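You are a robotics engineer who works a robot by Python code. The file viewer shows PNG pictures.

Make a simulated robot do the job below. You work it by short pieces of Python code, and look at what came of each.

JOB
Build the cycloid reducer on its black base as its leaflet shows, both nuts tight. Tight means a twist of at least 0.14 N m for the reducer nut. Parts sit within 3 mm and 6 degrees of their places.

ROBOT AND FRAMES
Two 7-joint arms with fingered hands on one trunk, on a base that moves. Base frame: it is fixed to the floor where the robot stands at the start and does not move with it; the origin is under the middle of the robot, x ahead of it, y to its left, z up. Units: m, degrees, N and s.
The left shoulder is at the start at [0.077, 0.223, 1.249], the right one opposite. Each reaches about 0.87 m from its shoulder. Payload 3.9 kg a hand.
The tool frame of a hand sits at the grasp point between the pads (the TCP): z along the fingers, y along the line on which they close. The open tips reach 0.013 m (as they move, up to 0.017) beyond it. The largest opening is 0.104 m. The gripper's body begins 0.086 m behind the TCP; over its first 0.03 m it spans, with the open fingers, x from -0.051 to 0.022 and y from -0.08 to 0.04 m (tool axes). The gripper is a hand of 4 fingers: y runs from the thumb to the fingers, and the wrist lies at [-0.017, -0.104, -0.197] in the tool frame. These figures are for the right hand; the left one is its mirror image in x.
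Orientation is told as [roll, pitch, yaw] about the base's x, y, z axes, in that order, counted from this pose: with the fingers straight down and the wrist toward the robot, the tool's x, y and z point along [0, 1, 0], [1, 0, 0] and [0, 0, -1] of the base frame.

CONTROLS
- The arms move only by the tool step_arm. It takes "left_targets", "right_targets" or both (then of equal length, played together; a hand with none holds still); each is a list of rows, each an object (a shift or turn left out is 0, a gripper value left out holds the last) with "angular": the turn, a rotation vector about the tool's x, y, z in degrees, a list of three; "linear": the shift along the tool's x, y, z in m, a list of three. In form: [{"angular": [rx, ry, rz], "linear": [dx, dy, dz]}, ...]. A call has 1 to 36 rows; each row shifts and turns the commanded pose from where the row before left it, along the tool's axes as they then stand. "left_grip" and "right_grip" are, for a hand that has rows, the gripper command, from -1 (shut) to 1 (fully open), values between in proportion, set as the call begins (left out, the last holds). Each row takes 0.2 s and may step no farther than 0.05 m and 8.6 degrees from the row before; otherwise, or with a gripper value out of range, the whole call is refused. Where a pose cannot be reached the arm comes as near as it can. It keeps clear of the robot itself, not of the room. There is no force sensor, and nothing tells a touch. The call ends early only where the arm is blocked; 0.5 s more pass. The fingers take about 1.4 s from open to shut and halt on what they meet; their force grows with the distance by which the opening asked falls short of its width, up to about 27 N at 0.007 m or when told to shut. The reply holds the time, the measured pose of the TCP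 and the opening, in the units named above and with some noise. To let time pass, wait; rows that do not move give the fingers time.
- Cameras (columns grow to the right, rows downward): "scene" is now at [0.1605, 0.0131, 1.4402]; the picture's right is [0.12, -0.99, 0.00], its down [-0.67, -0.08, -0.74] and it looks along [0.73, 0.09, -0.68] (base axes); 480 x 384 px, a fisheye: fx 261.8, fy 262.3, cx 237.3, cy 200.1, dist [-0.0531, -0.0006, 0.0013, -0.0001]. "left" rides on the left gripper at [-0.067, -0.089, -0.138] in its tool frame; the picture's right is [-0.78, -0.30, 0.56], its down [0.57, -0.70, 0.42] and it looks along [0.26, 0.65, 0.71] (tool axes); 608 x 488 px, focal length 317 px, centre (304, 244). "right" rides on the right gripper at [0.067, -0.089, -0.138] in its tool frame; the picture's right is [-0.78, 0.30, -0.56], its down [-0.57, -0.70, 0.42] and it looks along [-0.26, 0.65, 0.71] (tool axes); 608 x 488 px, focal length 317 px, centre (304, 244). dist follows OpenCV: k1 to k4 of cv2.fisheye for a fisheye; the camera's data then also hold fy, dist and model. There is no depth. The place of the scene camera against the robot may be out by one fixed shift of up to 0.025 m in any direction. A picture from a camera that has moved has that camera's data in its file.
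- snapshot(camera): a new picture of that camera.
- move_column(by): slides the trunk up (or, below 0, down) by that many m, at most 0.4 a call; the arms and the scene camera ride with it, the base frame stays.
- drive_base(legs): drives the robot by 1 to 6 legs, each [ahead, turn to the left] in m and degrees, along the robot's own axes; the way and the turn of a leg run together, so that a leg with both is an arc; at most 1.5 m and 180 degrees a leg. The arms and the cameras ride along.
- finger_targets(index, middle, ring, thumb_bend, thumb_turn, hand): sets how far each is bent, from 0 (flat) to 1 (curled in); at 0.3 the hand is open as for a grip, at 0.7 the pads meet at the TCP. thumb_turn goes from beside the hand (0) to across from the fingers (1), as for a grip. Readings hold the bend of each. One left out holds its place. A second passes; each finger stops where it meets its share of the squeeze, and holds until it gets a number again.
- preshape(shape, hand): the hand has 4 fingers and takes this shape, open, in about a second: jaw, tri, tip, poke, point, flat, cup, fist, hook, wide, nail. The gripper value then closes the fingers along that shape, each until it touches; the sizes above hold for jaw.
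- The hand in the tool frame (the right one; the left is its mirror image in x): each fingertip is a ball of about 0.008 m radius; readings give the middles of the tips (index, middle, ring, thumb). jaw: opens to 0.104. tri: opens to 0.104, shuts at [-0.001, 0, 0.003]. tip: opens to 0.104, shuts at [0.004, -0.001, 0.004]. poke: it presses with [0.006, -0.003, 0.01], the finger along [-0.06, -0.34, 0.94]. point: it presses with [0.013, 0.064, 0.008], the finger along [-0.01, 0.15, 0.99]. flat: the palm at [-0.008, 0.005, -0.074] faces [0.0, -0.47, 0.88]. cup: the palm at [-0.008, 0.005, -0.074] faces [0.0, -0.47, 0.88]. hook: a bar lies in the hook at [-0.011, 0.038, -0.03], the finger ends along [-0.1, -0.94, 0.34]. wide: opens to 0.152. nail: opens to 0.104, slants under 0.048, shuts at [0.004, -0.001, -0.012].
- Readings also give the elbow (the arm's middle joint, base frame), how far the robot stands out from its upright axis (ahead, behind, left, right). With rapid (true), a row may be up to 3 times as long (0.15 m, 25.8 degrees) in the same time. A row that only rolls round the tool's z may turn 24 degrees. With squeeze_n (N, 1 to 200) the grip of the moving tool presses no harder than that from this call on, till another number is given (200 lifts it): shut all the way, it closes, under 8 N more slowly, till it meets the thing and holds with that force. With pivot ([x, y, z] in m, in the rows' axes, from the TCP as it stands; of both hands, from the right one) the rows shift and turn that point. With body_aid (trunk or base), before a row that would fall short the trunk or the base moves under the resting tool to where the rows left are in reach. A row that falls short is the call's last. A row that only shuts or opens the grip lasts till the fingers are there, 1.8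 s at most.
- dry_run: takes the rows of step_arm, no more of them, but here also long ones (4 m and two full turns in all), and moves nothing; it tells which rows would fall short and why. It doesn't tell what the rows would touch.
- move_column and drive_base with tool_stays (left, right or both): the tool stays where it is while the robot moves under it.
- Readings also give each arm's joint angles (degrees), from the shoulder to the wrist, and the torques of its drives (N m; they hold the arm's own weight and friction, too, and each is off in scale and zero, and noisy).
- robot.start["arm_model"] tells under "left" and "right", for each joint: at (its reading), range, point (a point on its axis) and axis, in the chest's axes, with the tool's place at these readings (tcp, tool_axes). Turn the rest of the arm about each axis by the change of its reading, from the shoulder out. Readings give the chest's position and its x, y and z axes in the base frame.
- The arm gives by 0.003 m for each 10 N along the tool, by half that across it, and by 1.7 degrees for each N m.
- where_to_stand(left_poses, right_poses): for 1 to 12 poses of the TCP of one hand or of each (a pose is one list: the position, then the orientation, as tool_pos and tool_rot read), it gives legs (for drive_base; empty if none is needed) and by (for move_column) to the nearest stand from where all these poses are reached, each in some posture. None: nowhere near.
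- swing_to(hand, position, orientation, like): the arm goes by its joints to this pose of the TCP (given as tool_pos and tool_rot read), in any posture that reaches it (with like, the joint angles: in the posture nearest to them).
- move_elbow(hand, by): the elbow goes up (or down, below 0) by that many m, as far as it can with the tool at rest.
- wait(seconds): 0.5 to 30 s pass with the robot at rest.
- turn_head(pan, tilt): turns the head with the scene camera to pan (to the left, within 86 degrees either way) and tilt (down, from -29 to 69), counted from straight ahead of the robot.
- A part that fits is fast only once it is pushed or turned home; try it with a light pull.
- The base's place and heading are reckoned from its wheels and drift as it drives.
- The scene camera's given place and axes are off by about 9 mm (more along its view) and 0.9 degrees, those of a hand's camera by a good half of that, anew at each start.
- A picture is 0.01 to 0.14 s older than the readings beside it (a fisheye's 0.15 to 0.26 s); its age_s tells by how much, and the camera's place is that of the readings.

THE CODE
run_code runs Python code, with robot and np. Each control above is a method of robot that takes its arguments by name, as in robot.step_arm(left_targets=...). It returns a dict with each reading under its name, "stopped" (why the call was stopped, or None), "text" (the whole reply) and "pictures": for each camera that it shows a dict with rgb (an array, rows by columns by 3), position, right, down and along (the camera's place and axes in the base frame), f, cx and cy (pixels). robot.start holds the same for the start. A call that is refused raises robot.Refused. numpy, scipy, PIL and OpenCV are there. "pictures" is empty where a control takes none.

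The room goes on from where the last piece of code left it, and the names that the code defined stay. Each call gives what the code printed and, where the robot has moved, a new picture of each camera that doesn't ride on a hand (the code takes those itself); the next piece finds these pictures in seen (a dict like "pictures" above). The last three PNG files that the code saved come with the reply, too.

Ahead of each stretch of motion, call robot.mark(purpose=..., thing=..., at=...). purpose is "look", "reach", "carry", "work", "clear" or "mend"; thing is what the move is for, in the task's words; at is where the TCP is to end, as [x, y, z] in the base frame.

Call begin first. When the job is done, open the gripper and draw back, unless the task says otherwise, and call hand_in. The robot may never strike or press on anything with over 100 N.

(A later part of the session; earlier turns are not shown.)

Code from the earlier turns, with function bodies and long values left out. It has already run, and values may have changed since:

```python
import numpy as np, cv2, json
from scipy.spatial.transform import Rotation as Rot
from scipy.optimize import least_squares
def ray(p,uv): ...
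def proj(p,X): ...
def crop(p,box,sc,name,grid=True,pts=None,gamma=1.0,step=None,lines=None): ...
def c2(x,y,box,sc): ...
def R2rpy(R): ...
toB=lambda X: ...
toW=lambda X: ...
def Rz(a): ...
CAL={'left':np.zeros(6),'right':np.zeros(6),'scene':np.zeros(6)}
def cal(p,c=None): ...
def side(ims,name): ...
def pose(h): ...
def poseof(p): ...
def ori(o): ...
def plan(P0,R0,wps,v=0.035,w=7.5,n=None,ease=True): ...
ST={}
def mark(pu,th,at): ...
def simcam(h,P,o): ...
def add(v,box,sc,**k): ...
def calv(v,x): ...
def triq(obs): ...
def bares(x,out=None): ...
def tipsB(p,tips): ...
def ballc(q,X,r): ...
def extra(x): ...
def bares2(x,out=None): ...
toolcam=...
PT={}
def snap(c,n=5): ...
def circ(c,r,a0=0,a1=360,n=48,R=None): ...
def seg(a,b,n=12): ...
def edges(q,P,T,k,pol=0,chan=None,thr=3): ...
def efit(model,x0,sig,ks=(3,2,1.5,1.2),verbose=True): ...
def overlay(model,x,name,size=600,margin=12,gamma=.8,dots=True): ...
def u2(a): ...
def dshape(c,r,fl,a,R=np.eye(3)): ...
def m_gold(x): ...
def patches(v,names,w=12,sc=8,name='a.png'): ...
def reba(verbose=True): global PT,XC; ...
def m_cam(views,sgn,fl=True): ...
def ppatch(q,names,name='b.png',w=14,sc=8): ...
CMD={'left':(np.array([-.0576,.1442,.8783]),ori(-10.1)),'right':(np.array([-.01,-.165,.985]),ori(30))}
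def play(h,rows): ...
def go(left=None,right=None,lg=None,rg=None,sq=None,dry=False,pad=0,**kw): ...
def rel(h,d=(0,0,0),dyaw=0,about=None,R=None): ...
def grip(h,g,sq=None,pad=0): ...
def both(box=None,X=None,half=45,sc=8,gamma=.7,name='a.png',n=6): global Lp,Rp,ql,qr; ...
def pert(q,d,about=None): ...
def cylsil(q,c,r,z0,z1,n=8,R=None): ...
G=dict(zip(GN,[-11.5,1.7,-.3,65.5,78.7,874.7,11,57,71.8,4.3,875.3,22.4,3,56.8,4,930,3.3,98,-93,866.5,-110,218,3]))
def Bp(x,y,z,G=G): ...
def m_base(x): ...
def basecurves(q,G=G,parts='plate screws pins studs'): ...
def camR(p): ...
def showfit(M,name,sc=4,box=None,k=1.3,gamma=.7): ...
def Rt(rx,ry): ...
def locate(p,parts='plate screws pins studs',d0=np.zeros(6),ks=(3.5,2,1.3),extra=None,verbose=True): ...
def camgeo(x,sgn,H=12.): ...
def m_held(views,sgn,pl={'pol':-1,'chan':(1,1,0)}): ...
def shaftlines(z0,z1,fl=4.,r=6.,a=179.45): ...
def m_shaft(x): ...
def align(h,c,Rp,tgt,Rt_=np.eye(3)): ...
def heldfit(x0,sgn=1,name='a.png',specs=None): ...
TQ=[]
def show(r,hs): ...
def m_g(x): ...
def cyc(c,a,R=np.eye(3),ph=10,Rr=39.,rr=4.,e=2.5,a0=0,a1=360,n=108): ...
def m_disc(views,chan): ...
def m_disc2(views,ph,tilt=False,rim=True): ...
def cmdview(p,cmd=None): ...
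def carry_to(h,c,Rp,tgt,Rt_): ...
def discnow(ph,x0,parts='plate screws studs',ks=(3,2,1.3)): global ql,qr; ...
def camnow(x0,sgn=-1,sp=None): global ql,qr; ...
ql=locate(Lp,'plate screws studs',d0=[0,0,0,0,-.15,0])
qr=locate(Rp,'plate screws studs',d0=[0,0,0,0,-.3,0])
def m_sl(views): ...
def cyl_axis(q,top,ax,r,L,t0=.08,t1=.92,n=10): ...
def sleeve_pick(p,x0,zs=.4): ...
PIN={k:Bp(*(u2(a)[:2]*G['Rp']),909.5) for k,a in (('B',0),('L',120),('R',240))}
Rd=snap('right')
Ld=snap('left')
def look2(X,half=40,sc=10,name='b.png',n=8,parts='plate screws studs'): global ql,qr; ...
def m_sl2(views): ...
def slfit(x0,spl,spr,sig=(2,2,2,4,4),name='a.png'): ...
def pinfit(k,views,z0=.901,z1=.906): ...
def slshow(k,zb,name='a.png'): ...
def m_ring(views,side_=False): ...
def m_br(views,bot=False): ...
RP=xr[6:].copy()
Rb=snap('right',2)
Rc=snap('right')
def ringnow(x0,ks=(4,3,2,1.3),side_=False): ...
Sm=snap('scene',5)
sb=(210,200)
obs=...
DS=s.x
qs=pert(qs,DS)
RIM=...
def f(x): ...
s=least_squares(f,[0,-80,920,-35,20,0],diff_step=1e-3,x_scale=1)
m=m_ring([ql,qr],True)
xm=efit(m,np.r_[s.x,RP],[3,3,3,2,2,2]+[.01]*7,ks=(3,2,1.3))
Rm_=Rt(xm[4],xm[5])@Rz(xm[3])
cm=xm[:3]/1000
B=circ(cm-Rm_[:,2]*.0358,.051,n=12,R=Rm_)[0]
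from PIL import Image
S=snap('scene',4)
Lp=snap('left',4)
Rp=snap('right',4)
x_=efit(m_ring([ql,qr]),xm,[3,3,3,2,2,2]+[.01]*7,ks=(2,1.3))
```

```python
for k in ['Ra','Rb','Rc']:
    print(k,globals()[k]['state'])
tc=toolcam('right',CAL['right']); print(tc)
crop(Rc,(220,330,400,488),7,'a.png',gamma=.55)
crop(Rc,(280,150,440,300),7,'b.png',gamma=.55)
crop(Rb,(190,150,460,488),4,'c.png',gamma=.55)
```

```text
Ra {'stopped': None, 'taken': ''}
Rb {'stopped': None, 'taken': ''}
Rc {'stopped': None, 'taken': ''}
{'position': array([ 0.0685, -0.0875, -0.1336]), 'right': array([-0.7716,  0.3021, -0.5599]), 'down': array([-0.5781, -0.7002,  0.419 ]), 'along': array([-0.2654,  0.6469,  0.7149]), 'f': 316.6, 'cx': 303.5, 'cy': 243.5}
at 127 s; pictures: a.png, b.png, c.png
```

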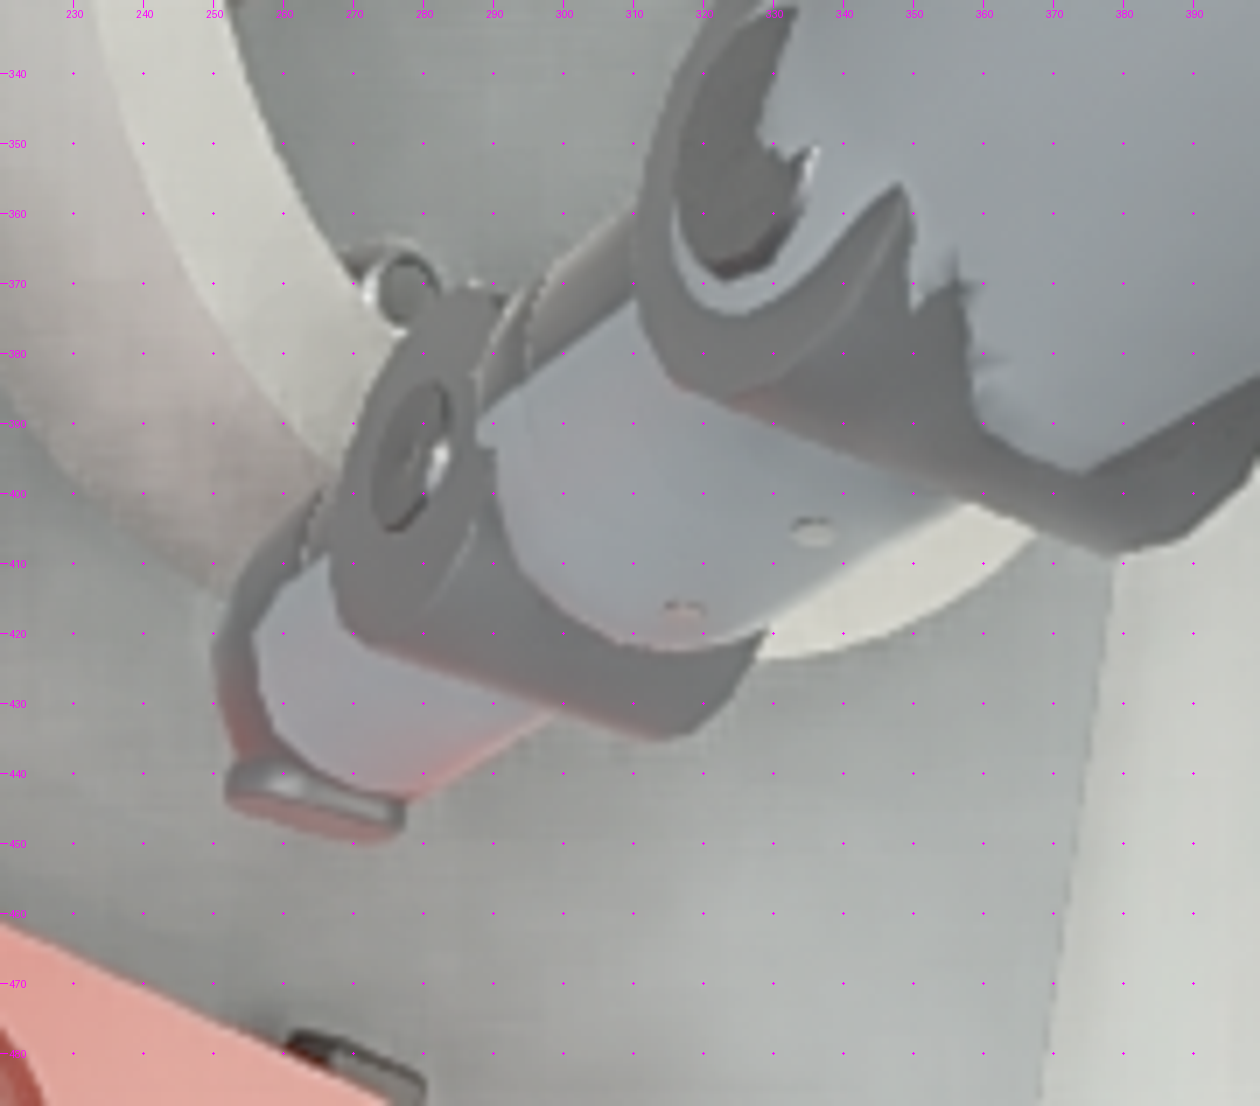

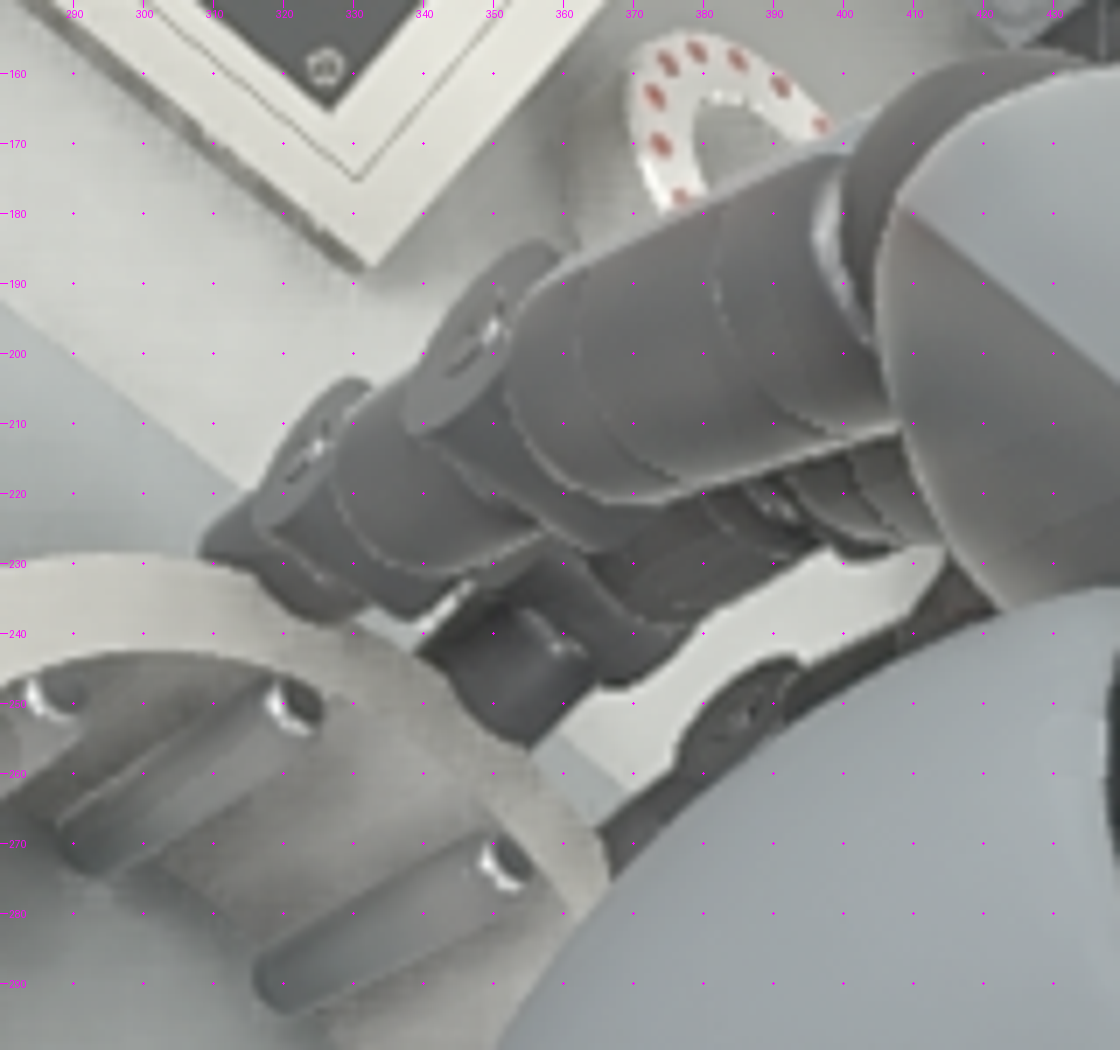

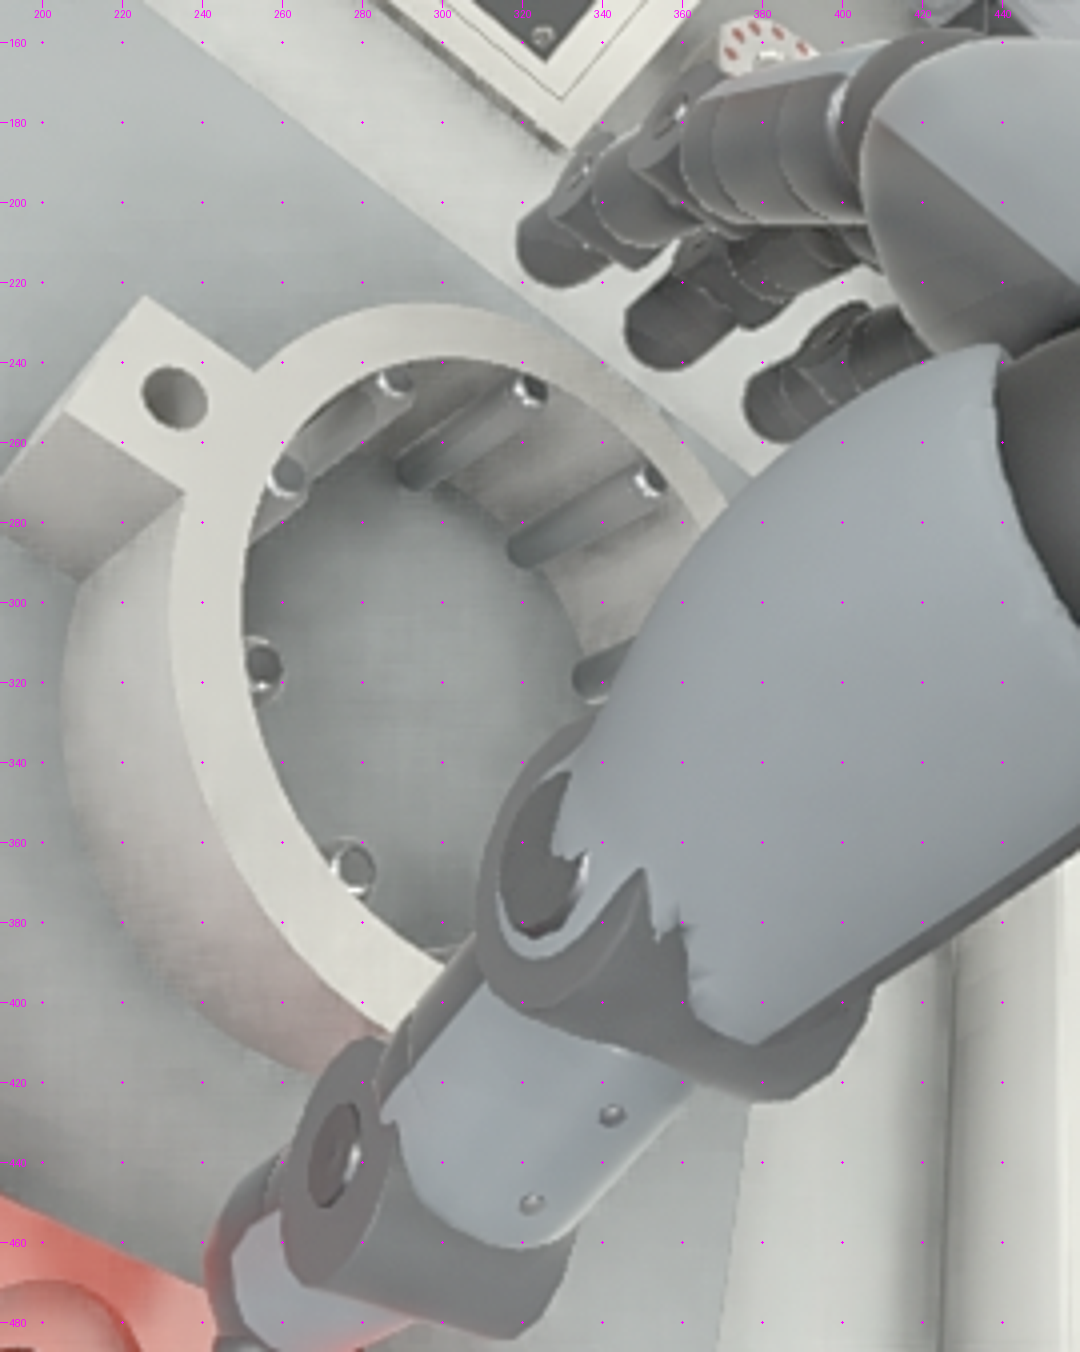

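```python
def onx(q,uv,x):
    d=np.asarray(ray(q,uv)); 
    if d.ndim>1: d=d[-1]
    return (q['position']+d*(x/1000-q['position'][0])/d[0])*1000
for nm,uv,xs in [('IP',(278,395),(9,11,13)),('MCP',(324,355),(11,13,15)),('screw1',(335,405.5),(0,2)),('screw2',(317,416.5),(0,2)),('nail',(265,445),(0,)),
  ('iDIP',(324,214),(20,)),('iPIP',(349,197),(21,)),
  ('open IP',(273.5,438),(11,)),('open MCP',(324,367),(13,)),('open s1',(342,428),(0,)),('open s2',(322,450),(0,)),('open iDIP',(335,192),(20,)),('open iPIP',(358,178),(21,)),('open itip',(330,209),(12,))]:
    print(nm,[onx(tc,uv,x).round(1) for x in xs])
print(proj(tc,np.array([[0,-.059,.001],[0,-.061,0.0],[0,-.063,-.001]])))
```

```text
IP [array([  9. , -51.9, -14.5]), array([ 11. , -53.1, -18.5]), array([ 13. , -54.2, -22.5])]
MCP [array([ 11. , -41. , -42.1]), array([ 13. , -42.6, -45.3]), array([ 15. , -44.2, -48.4])]
screw1 [array([  0. , -53.3, -39.8]), array([  2. , -54.3, -42.5])]
screw2 [array([  0. , -56.6, -31. ]), array([  2. , -57.5, -34. ])]
nail [array([  0. , -66.6,  -0.4])]
iDIP [array([ 20. ,  48.1, -15. ])]
iPIP [array([ 21. ,  41.7, -40.2])]
open IP [array([ 11. , -67.7, -25.9])]
open MCP [array([ 13. , -47.1, -47.2])]
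open s1 [array([  0. , -60.4, -45.9])]
open s2 [array([  0. , -66.8, -38.4])]
open iDIP [array([ 20. ,  67. , -18.1])]
open iPIP [array([ 21. ,  56.3, -43. ])]
open itip [array([12. , 70.8, -1.9])]
[[270.3638 424.7355]
 [269.7477 429.8947]
 [269.1123 435.2149]]
at 127 s; pictures: none, as the robot has not moved
```

```python
tl=toolcam('left',CAL['left'])
print('L IP',onx(tl,(334,389),-11).round(1),'nail',onx(tl,(344,424),0).round(1),'iDIP',onx(tl,(289,222),-20).round(1),'iPIP',onx(tl,(270,205),-21).round(1))
print('open nail',onx(tc,(253,487),0).round(1))
print('now IP',onx(tc,(305,312),11).round(1))
xm=x_; cm=xm[:3]/1000; Rm_=Rt(xm[4],xm[5])@Rz(xm[3]); ax=Rm_[:,2]
Rg=Rm_@ori(0); Pg=cm-ax*.0095
print(R2rpy(Rg),Pg)
Ppre=Pg+ax*.032
go(right=[((CMD['right'][0]+Ppre)/2+[0,0,.006],Rot.from_rotvec(Rot.from_matrix(Rg@CMD['right'][1].T).as_rotvec()*.55).as_matrix()@CMD['right'][1]),(Ppre,Rg),(Pg,Rg)],dry=True)
for nm,v in dict(thumb=[0,-.075,-.005],idx=[.012,.072,-.002],mid=[-.011,.073,-.002],ring=[-.035,.073,-.005]).items(): print(nm,((Pg+Rg@v)*1000).round(1),((Ppre+Rg@v)*1000).round(1))
print('cam',simcam('right',Pg,Rg)['position'],'wrist',Pg+Rg@[-.017,-.104,-.197])
```

```text
L IP [-11.  -54.3 -18.7] nail [  0.  -62.5   2.2] iDIP [-20.   41.5 -16.4] iPIP [-21.   40.7 -35.8]
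open nail [  0.  -80.5  -2.2]
now IP [ 11.  -15.  -16.5]
[ 13.728   10.5344 -16.9603] [ 0.015  -0.0704  0.9101]
6 every row is in reach
right fingertips at the last pose, as now bent (base frame): [[0.886, 0.035, 0.906], [0.881, 0.014, 0.904], [0.89, -0.005, 0.901], [0.863, 0.02, 0.91]]
thumb [-55.  -50.2 928.6] [-51.8 -59.2 959.2]
idx [ 86.8 -80.6 901.7] [ 90.  -89.5 932.2]
mid [  80.3 -101.9  896.1] [  83.5 -110.9  926.7]
ring [  72.8 -124.8  893.4] [  76.  -133.7  923.9]
cam [-0.033  -0.0219  1.0738] wrist [-0.0685 -0.111   1.1133]
at 127 s; pictures: scene
```

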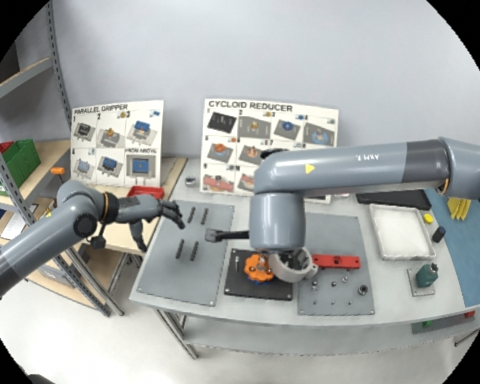

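```python
mark('mend','ring housing',Pg)
Rh=Rot.from_rotvec(Rot.from_matrix(Rg@CMD['right'][1].T).as_rotvec()*.6).as_matrix()@CMD['right'][1]
r=go(right=[((CMD['right'][0]*.4+Ppre*.6)+[0,0,.006],Rh),(Ppre,Rg)],rg=0.62,sq=12,n=6)
print(r['right_bend'],r['right_fingertips'],r['right_width'])
look2(cm,half=110,sc=3)
qc=cmdview(Rp)
x1=efit(m_ring([ql,qr]),xm,[3,3,3,2,2,2]+[.01]*7,ks=(3,2,1.3))
x2=efit(m_ring([qc]),xm,[3,3,3,1,.5,.5]+[.01]*7,ks=(4,3,2,1.3))
showfit(m_ring([qc])(x2),'a.png',4)
```

```text
right at [ 17.9 -76.4 941.2] err [-0.3  2.9  0.5] rpy [ 13.98  10.39 -16.85] w 0.1245 q [83.2, 63.4, -92.3, 109.5, -118.5, 56.0, -80.9] tips [[12.7, 68.1, -3.4], [-11.1, 70.9, -1.8], [-36.0, 69.4, -5.3], [-0.2, -69.8, -3.6]]
   tq [14.26, 3.21, 6.67, -1.39, 0.33, -0.25, 0.03]
[0.26, 0.25, 0.23, 0.01, 0.97] [[0.0127, 0.0681, -0.0034], [-0.0111, 0.0709, -0.0018], [-0.036, 0.0694, -0.0053], [-0.0002, -0.0698, -0.0036]] 0.1245
left view shift [-0.05 -0.88  1.2   0.02 -0.2   0.09] n 160 inl 108 med 0.19
right view shift [ 1.66 -1.28  0.26 -0.09 -0.17 -0.02] n 110 inl 86 med 0.15
fit [ 15.7  -72.52 919.3  -18.31  16.45   5.92  51.    42.     4.01  56.9   35.81  10.06  67.1 ] sd [0.03 0.02 0.03 0.04 0.03 0.04 0.01 0.01 0.01 0.01 0.01 0.01 0.01] n 297 med 0.16
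fit [ 14.31 -74.25 918.33 -18.56  16.04   6.36  51.    42.     4.01  56.9   35.81  10.06  67.1 ] sd [0.05 0.02 0.18 0.06 0.1  0.13 0.01 0.01 0.01 0.01 0.01 0.01 0.01] n 127 med 0.11
at 129 s; pictures: scene, b.png, a.png
```

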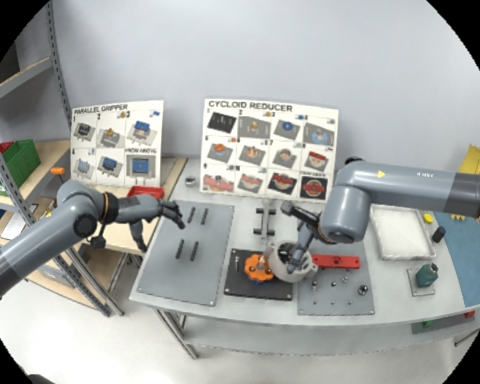

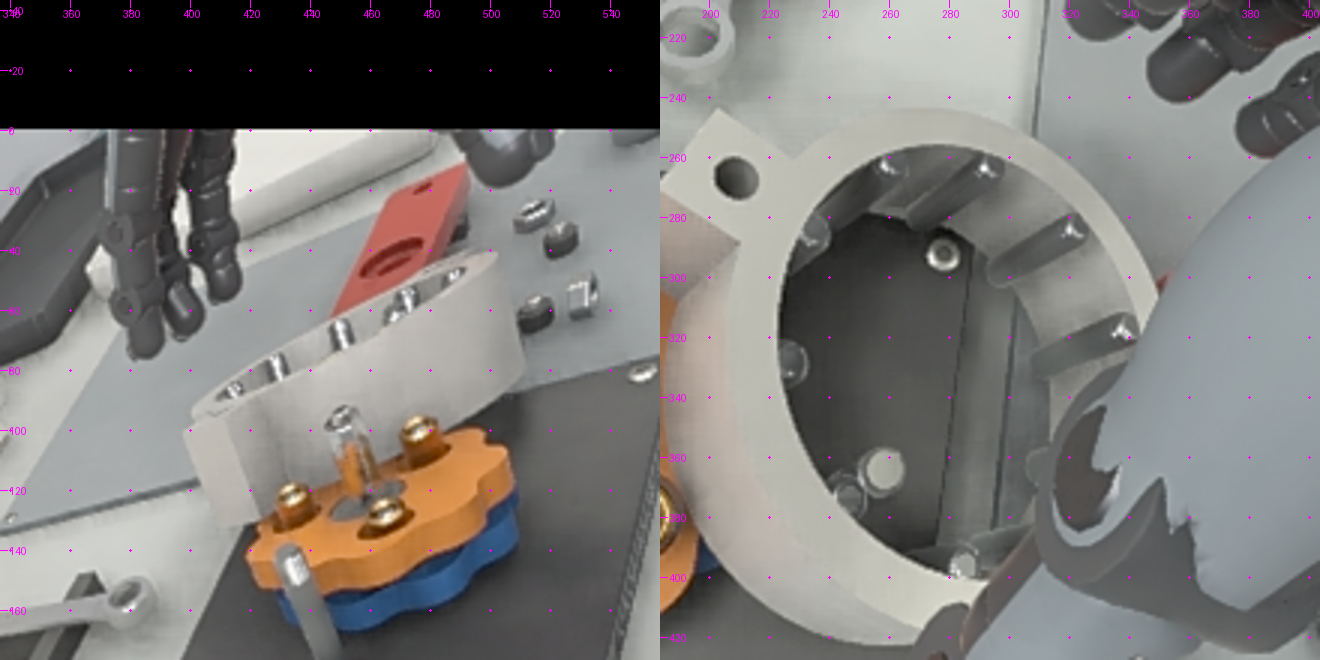

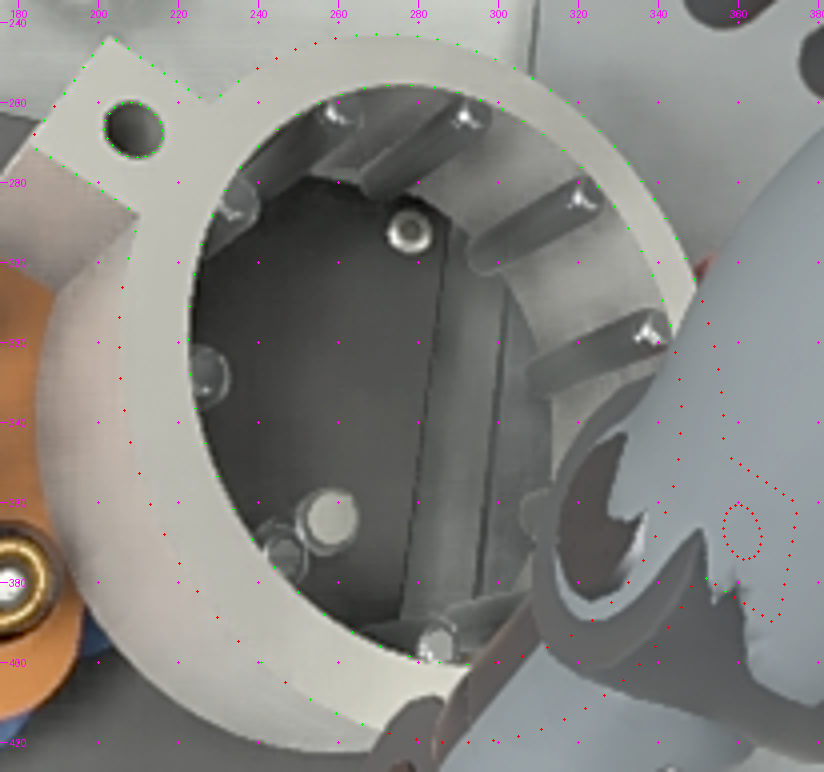

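```python
c2_=x2[:3]/1000; R2_=Rt(x2[4],x2[5])@Rz(x2[3]); ax=R2_[:,2]
Rg=R2_@ori(0); Pg=c2_-ax*.0105-Rg[:,1]*.002
mark('mend','ring housing',Pg)
r=go(right=[(Pg,Rg)],v=.014)
r=robot.finger_targets(index=.5,middle=.5,thumb_bend=.5,hand='right'); print(r['stopped'],r['time'],r['right_bend'],r['right_fingertips'],r['right_width'])
def ringtool(p,x0=None):
    """ring pose in a frame tied to the tool (x ahead=tool y, y=tool x, z up)"""
    q=cmdview(p,(np.zeros(3),ori(0)))
    return efit(m_ring([q]),np.r_[x0 if x0 is not None else [2,0,10.5,0,0,0],RP],[3,3,3,2,2,2]+[.01]*7,ks=(5,4,3,2,1.3)),q
look2(cm,half=110,sc=3,n=4)
xt0,q=ringtool(Rp); showfit(m_ring([q])(xt0),'a.png',4)
print(ST['time'],ST['right_fingertips'])
```

```text
right at [ 12.  -68.5 909.1] err [0.8 2.3 0.4] rpy [ 13.49  10.89 -17.4 ] w 0.1245 q [82.3, 59.7, -94.9, 108.2, -121.8, 55.1, -76.6] tips [[12.7, 68.1, -3.4], [-11.1, 70.9, -1.8], [-36.0, 69.4, -5.3], [-0.2, -69.8, -3.6]]
   tq [13.93, 3.56, 6.84, -1.28, 0.31, -0.27, -0.07]
None 131.7 [0.35, 0.34, 0.23, 0.37, 0.97] [[0.0115, 0.0553, 0.0017], [-0.0118, 0.055, 0.0029], [-0.036, 0.0694, -0.0053], [0.0009, -0.0588, 0.001]] 0.0997
left view shift [-0.19 -0.86  1.39 -0.05 -0.18  0.  ] n 158 inl 111 med 0.19
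right view shift [-0.29  0.33  0.06  0.29 -0.3   0.06] n 122 inl 101 med 0.16
fit [-1.36 -0.21 10.13 -0.07  0.35 -0.16 50.99 42.    4.01 56.9  35.8  10.06 67.1 ] sd [0.08 0.04 0.12 0.07 0.11 0.08 0.01 0.01 0.01 0.01 0.01 0.01 0.01] n 109 med 0.15
130.4 [[0.0127, 0.0681, -0.0034], [-0.0111, 0.0709, -0.0018], [-0.036, 0.0694, -0.0053], [-0.0002, -0.0698, -0.0036]]
at 132 s; pictures: scene, b.png, a.png
```

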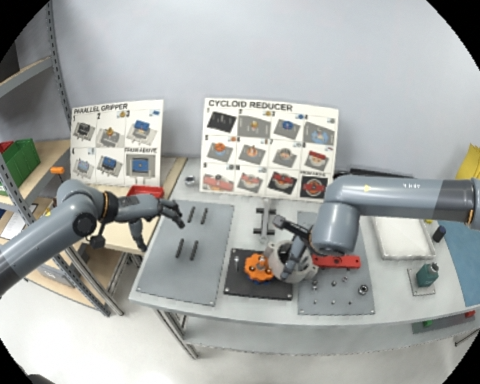

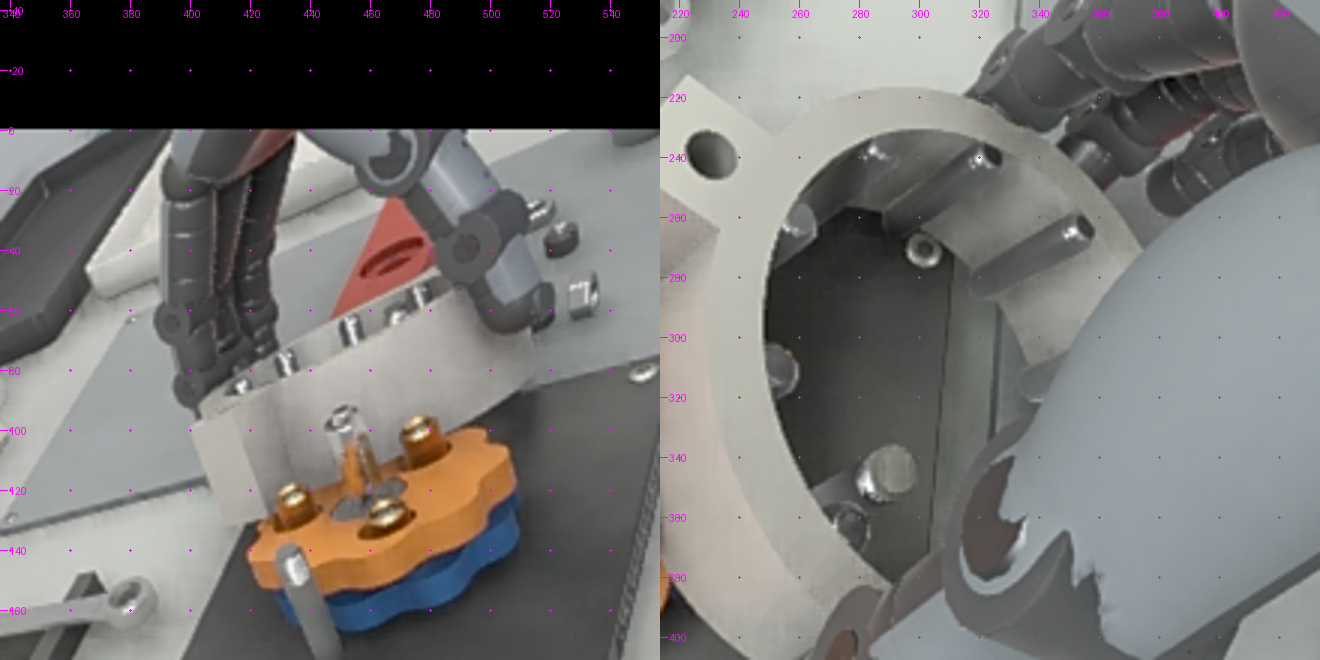

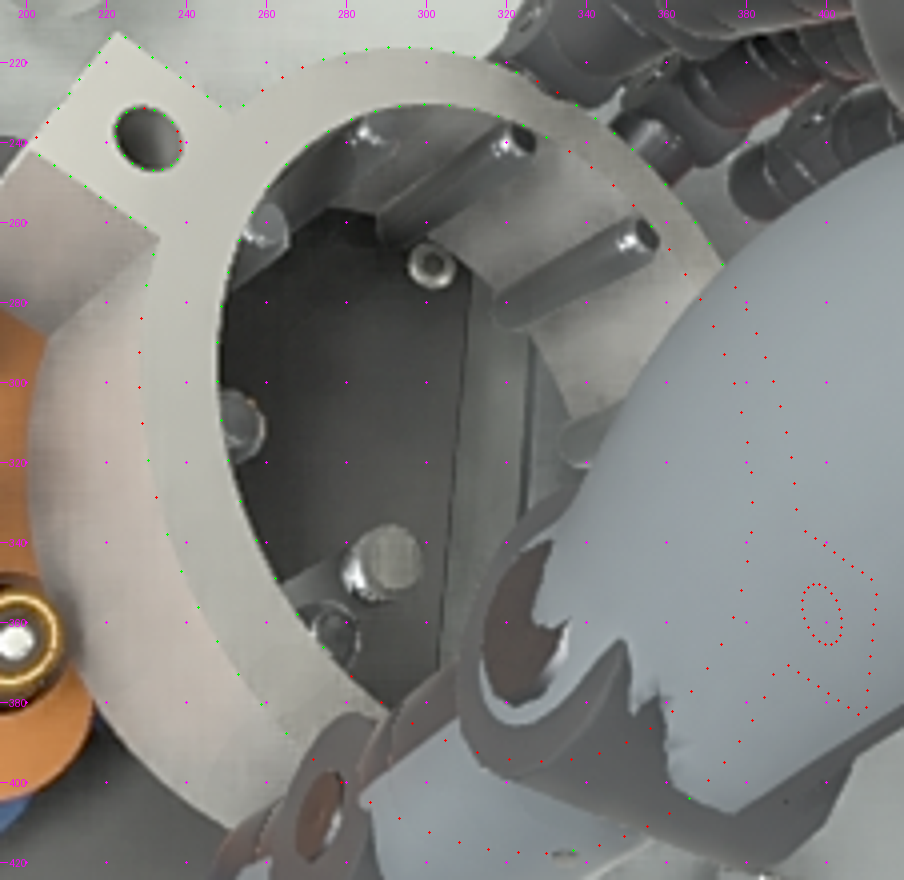

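```python
def held(xt,h='right'):
    """part pose in bench frame from its pose in the tool-tied frame and the commanded pose"""
    P,R=CMD[h]; D=R@ori(0).T
    return P+D@(xt[:3]/1000), D@Rt(xt[4],xt[5])@Rz(xt[3])
c,Rr=held(xt0)
rv=Rot.from_matrix(Rz(-.55)@Rr.T).as_rotvec()
w1=carry_to('right',c,Rr,c+[-.001,0,.022],Rot.from_rotvec(rv*.25).as_matrix()@Rr)
mark('mend','ring housing',w1[0])
r=go(right=[w1],v=.008)
pa=snap('right',2); xt1,q=ringtool(pa,xt0[:6])
r=robot.wait(seconds=.5); print(r['time'],r['right_bend'],r['right_fingertips'])
pb=snap('right',2); xt2,q=ringtool(pb,xt1[:6])
showfit(m_ring([q])(xt2),'a.png',4)
crop(snap('left',2),(340,0,560,180),5,'b.png',gamma=.7)
```

```text
right at [ 11.  -69.3 931.5] err [0.5 2.1 1. ] rpy [ 10.09   7.77 -13.5 ] w 0.0879 q [85.6, 60.5, -94.8, 110.5, -121.5, 58.1, -80.7] tips [[11.1, 49.1, 3.8], [-10.7, 47.7, 2.0], [-36.0, 69.4, -5.3], [1.8, -53.4, 1.8]]
   tq [14.33, 3.22, 7.3, -2.06, 0.37, -0.23, -0.17]
fit [-3.4   1.59 14.27  0.66 -1.64  0.36 51.   42.    4.   56.9  35.8  10.06 67.1 ] sd [0.07 0.06 0.12 0.16 0.28 0.12 0.01 0.01 0.01 0.01 0.01 0.01 0.01] n 39 med 0.23
133.5 [0.39, 0.4, 0.23, 0.39, 0.97] [[0.0116, 0.0482, 0.004], [-0.0107, 0.0477, 0.002], [-0.036, 0.0694, -0.0053], [0.0018, -0.0534, 0.0018]]
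fit [-4.01  0.88 14.43 -0.18 -2.65  0.46 51.   42.    4.   56.9  35.8  10.06 67.1 ] sd [0.08 0.07 0.13 0.11 0.15 0.13 0.01 0.01 0.01 0.01 0.01 0.01 0.01] n 39 med 0.31
at 133 s; pictures: scene, a.png, b.png
```

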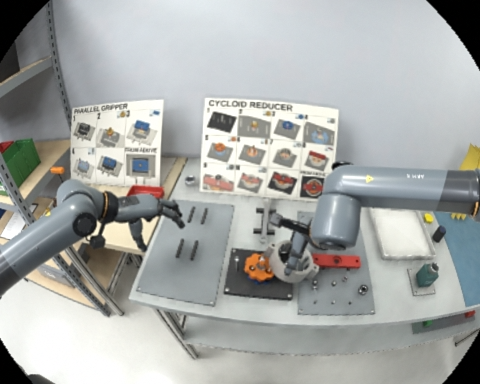

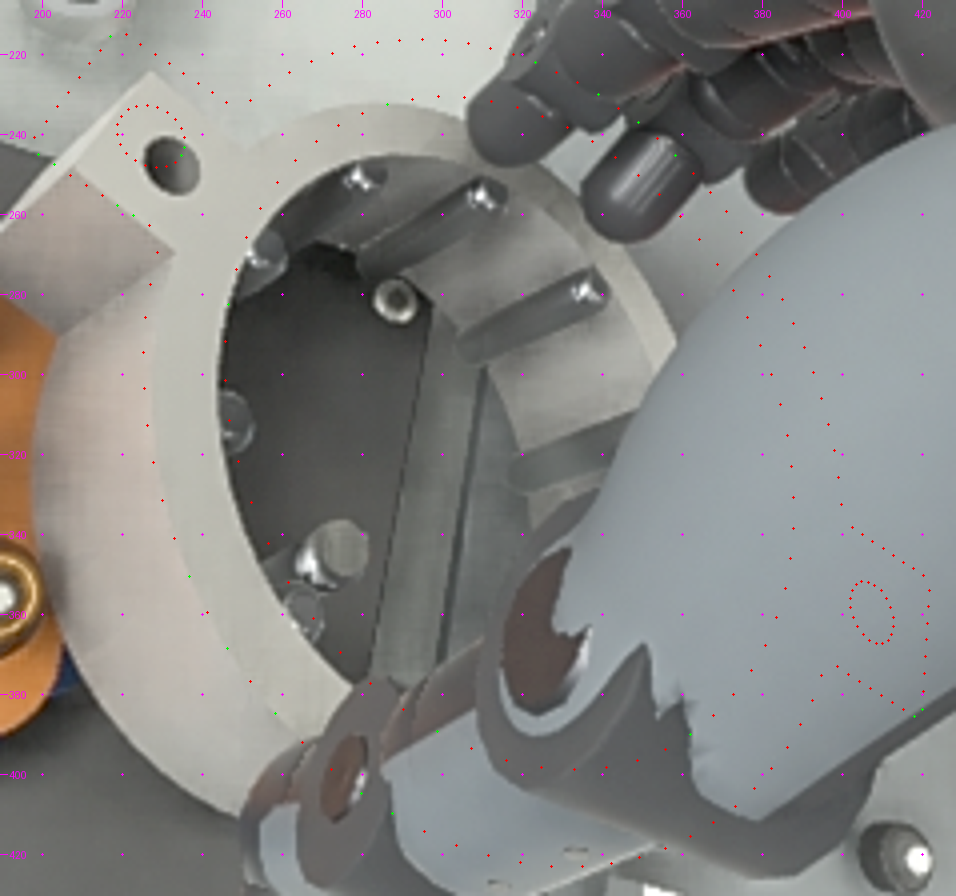

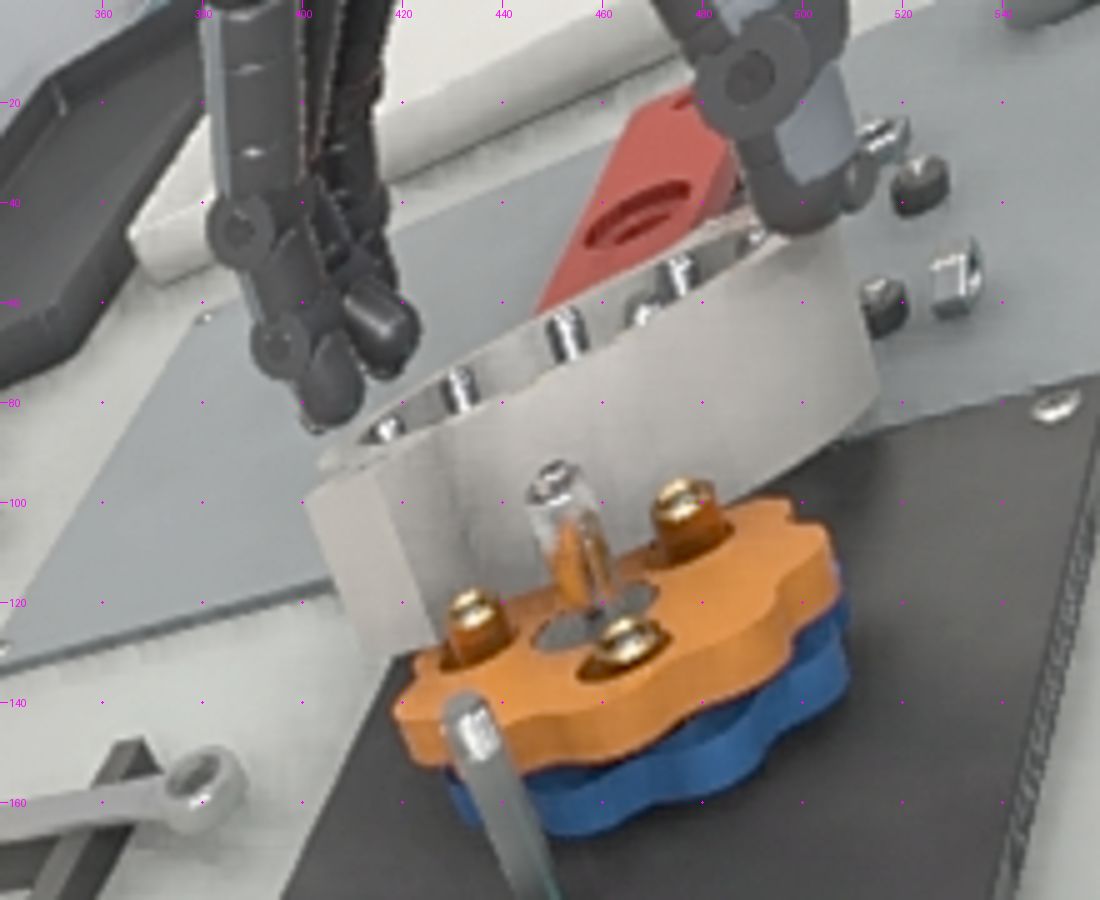

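```python
Lg,Rg_,qlg,qrg=Lp,Rp,ql,qr
side([crop(qlg,(460,0,530,80),10,None,gamma=.6),crop(qlg,(380,20,450,110),9,None,gamma=.6)],'a.png')
crop(qrg,(230,340,350,470),8,'c.png',gamma=.55)
look2(cm,half=110,sc=3,n=4,name='b.png')
x3=efit(m_ring([ql,qr]),xm,[3,3,3,2,2,2]+[.01]*7,ks=(5,4,3,2,1.3))
xg=efit(m_ring([qlg,qrg]),xm,[3,3,3,2,2,2]+[.01]*7,ks=(5,4,3,2,1.3))
print(xm[:6])
```

```text
left view shift [-0.12 -0.95  1.27 -0.03 -0.17  0.03] n 158 inl 112 med 0.2
right view shift [ 0.44 -1.28  0.8   0.21 -0.29 -0.04] n 141 inl 115 med 0.17
fit [ 12.67 -74.16 919.17 -18.05  16.38   6.08  51.    42.     4.01  56.9   35.81  10.06  67.1 ] sd [0.04 0.03 0.04 0.05 0.04 0.05 0.01 0.01 0.01 0.01 0.01 0.01 0.01] n 238 med 0.2
fit [ 11.95 -72.46 919.69 -18.75  16.88   5.7   50.99  42.     4.01  56.9   35.81  10.06  67.1 ] sd [0.04 0.02 0.04 0.05 0.04 0.05 0.01 0.01 0.01 0.01 0.01 0.01 0.01] n 244 med 0.23
[ 15.9692 -73.0123 919.1851 -18.2319  16.2177   5.8549]
at 133 s; pictures: a.png, c.png, b.png
```

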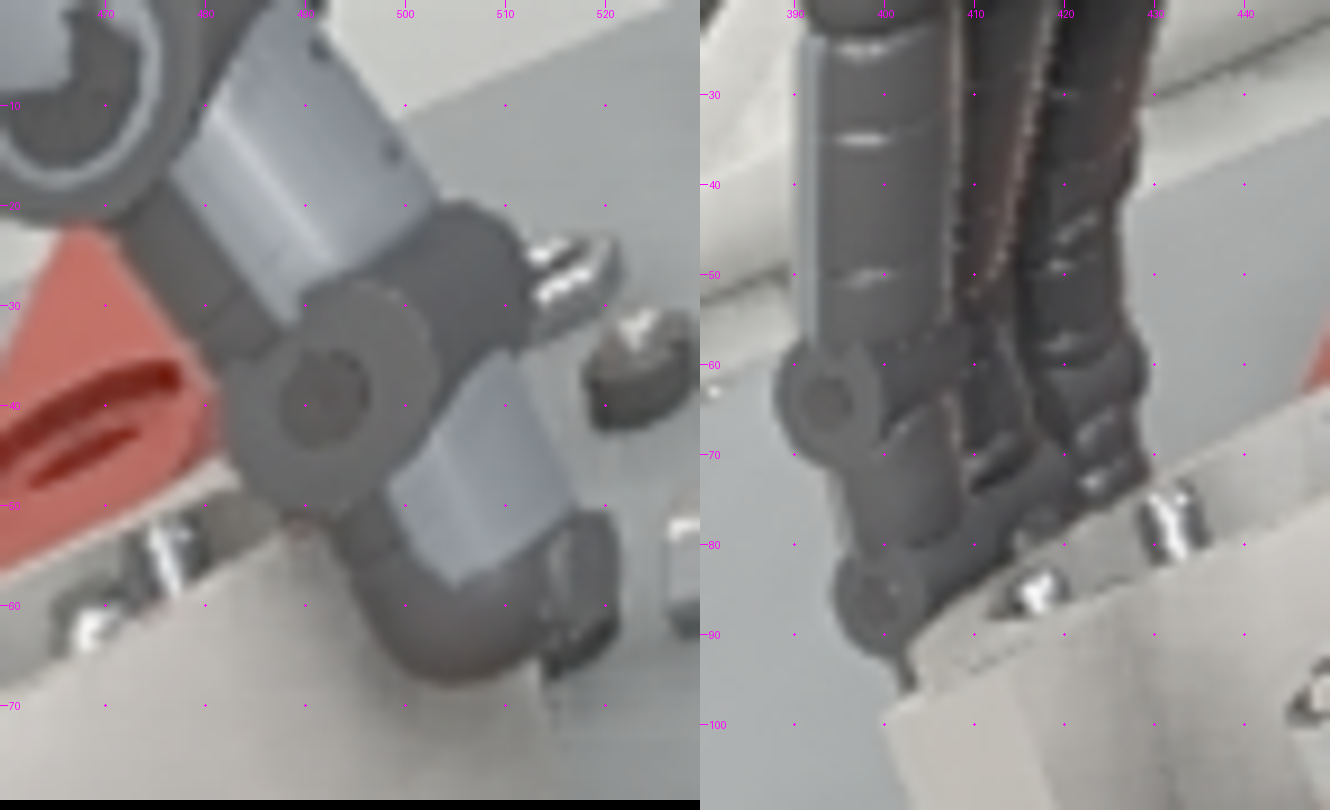

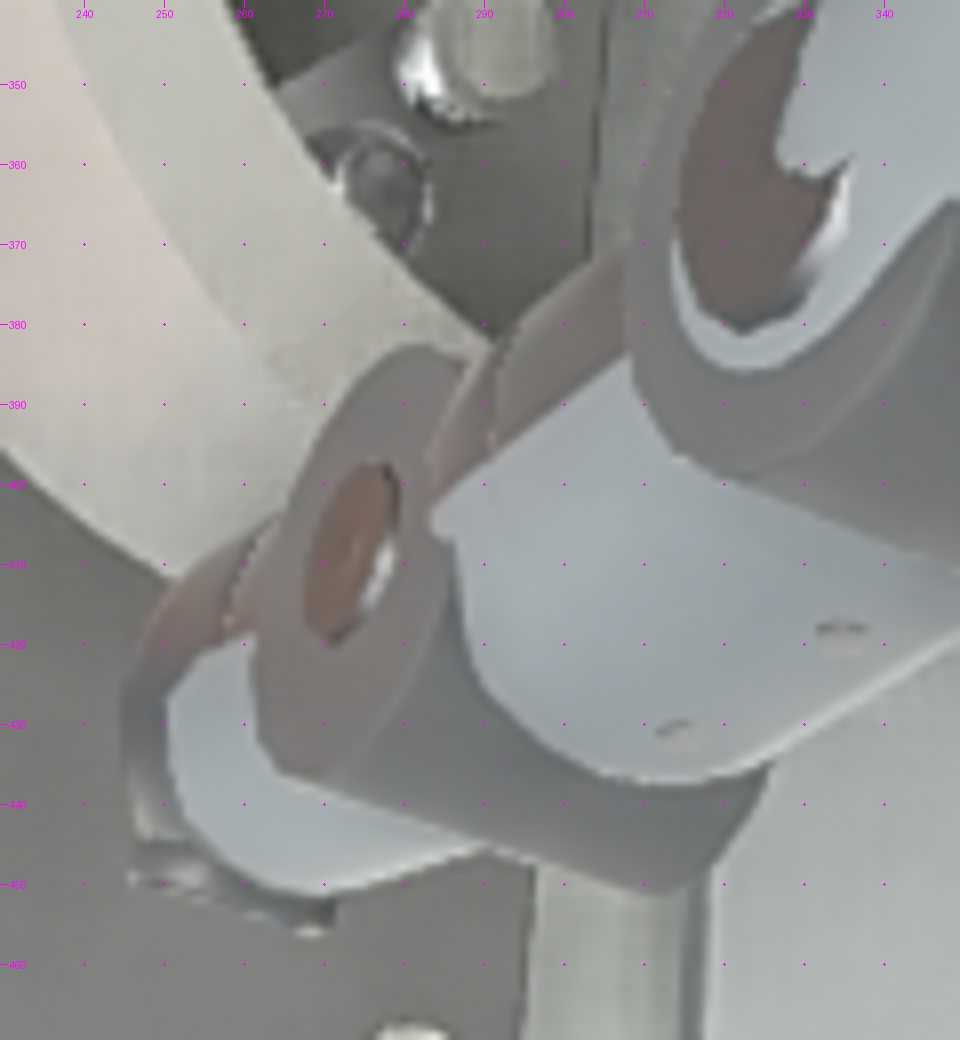

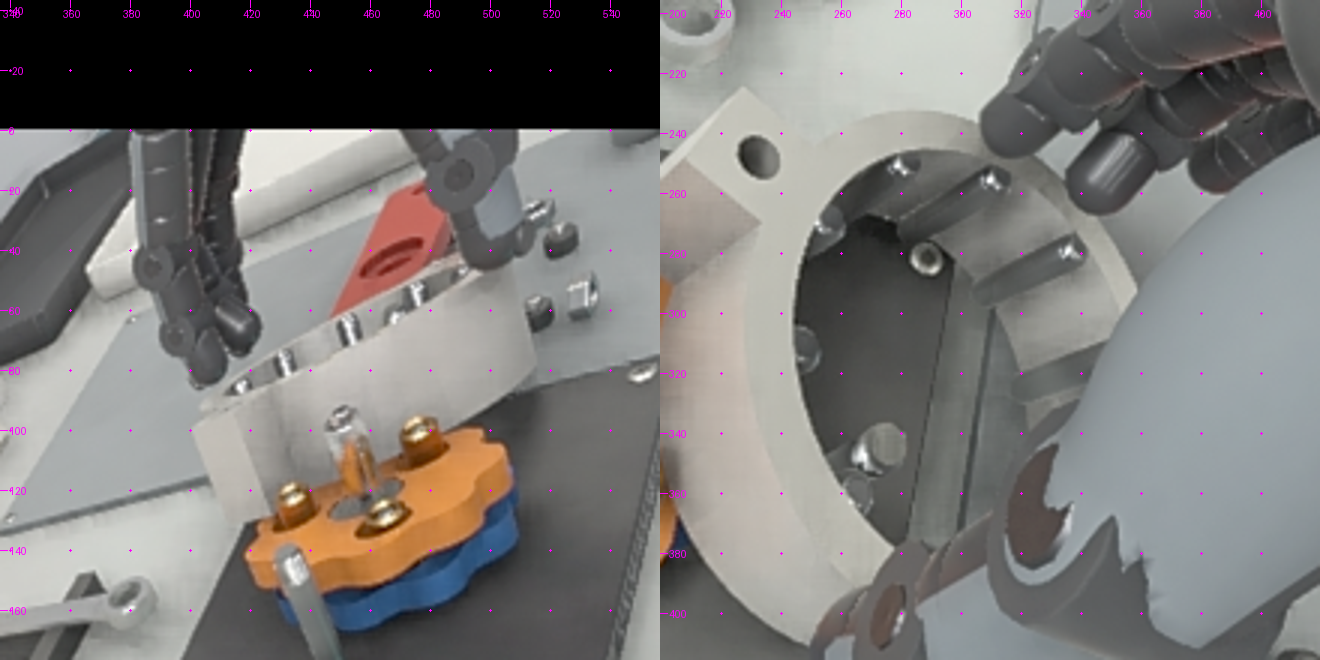

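```python
Xip=triq([(qlg,(492.3,39.2)),(qrg,(273.3,408.5))]); print(Xip)
Xip=np.asarray(Xip[0] if isinstance(Xip,tuple) else Xip)
Rg2=Rt(xg[4],xg[5])@Rz(xg[3]); cg=xg[:3]/1000
print('IP in ring frame',(Rg2.T@(Xip-cg)*1000).round(1))
print('IP tool via x=11',onx(tc,(273.3,408.5),11).round(1), 'nail',onx(tc,(259,450),0).round(1))
# tool pose of the grip from the located camera
Cw=np.c_[qrg['right'],qrg['down'],qrg['along']]; Ct=np.c_[tc['right'],tc['down'],tc['along']]
Rtool=Cw@Ct.T; Ptool=qrg['position']-Rtool@tc['position']
print('IP tool',(Rtool.T@(Xip-Ptool)*1000).round(1))
tips=np.array([[0.0115, 0.0553, 0.0017], [-0.0118, 0.055, 0.0029], [0.0009, -0.0588, 0.001]])
for t in tips:
    v=Rg2.T@(Ptool+Rtool@t-cg)*1000; print(v.round(1),np.hypot(v[0],v[1]).round(1), proj(qlg,Ptool+Rtool@t))
for nm,uv,x in [('iDIP',(399.5,85.5),.020),('iPIP',(393.7,64),.021)]:
    o,d=ray(qlg,uv); o=Rtool.T@(o-Ptool); d=Rtool.T@d; print(nm,((o+d*(x-o[0])/d[0])*1000).round(1))
for t in TQ[-12:]: print(t)
```

```text
[-0.0362 -0.0474  0.9433]
IP in ring frame [-57.   12.5  10.5]
IP tool via x=11 [ 11.  -58.  -18.6] nail [  0.  -68.5   3.2]
IP tool [ 12.4 -58.7 -21.4]
[ 57.1  11.6 -12.4] 58.3 [408.8934  97.2682]
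[ 56.8 -11.7 -13.4] 58.0 [422.4011  89.3248]
[-57.    0.9 -11.8] 57.0 [506.6443  59.546 ]
iDIP [ 20.   53.6 -16.4]
iPIP [ 21.   49.1 -40.7]
('right', [86.3, 25.3, -86.7, 81.8, -114.9, 102.8, -44.0], [15.5, 3.69, 6.96, -0.8, 0.24, 0.25, -0.05])
('right', [87.6, 21.7, -90.2, 77.0, -112.8, 102.1, -45.2], [15.61, 3.07, 6.48, -2.24, 0.44, 0.31, -0.06])
('right', [86.2, 20.4, -91.4, 75.4, -113.8, 100.6, -44.8], [15.84, 3.02, 6.69, -1.82, 0.32, 0.16, 0.07])
('right', [86.2, 20.3, -91.3, 75.4, -113.8, 100.6, -44.8], [15.67, 3.77, 6.74, -1.49, 0.33, 0.44, -0.05])
('right', [83.5, 69.0, -97.6, 91.8, -114.5, 41.0, -121.4], [14.91, 5.21, 7.7, -2.22, 0.43, -0.52, 0.01])
('right', [83.5, 69.0, -97.6, 91.9, -114.7, 41.1, -121.1], [15.43, 3.88, 7.74, -2.39, 0.35, -0.51, -0.05])
('right', [79.6, 64.7, -98.1, 88.6, -120.0, 38.6, -116.6], [15.75, 5.12, 7.22, -2.42, 0.36, -0.4, 0.0])
('right', [79.7, 64.6, -98.1, 88.3, -119.2, 38.8, -117.4], [14.05, 4.54, 6.11, -1.16, 0.31, -0.22, -0.14])
('right', [93.6, 46.0, -92.8, 110.6, -124.3, 70.5, -83.8], [13.63, 4.05, 6.63, -1.9, 0.15, -0.12, -0.08])
('right', [83.2, 63.4, -92.3, 109.5, -118.5, 56.0, -80.9], [14.26, 3.21, 6.67, -1.39, 0.33, -0.25, 0.03])
('right', [82.3, 59.7, -94.9, 108.2, -121.8, 55.1, -76.6], [13.93, 3.56, 6.84, -1.28, 0.31, -0.27, -0.07])
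('right', [85.6, 60.5, -94.8, 110.5, -121.5, 58.1, -80.7], [14.33, 3.22, 7.3, -2.06, 0.37, -0.23, -0.17])
at 133 s; pictures: none, as the robot has not moved
```

```python
qc=cmdview(Rp); x2=efit(m_ring([qc]),x3,[3,3,3,.5,.3,.3]+[.01]*7,ks=(4,3,2,1.3))
c2_=x2[:3]/1000; R2_=Rt(x2[4],x2[5])@Rz(x2[3]); ax=R2_[:,2]
Rg=R2_@ori(0); Pg=c2_-ax*.0115-Rg[:,1]*.003+Rg[:,0]*.006
mark('mend','ring housing',Pg)
r=robot.finger_targets(index=.22,middle=.22,ring=.24,thumb_bend=.2,thumb_turn=1,hand='right'); print(r['stopped'],r['time'],r['right_bend'],r['right_fingertips'],r['right_width'])
print(Pg,CMD['right'][0])
```

```text
fit [ 11.97 -74.76 917.19 -17.95  16.17   6.32  50.99  42.01   4.02  56.91  35.81  10.06  67.1 ] sd [0.08 0.03 0.16 0.07 0.1  0.1  0.01 0.01 0.01 0.01 0.01 0.01 0.01] n 99 med 0.11
None 134.7 [0.27, 0.28, 0.24, 0.16, 0.97] [[0.0129, 0.0651, -0.0001], [-0.0113, 0.0629, 0.0012], [-0.0364, 0.0676, -0.003], [0.0011, -0.0679, -0.0016]] 0.1178
[ 0.0098 -0.0652  0.9082] [ 0.0105 -0.0714  0.9306]
at 135 s; pictures: scene
```

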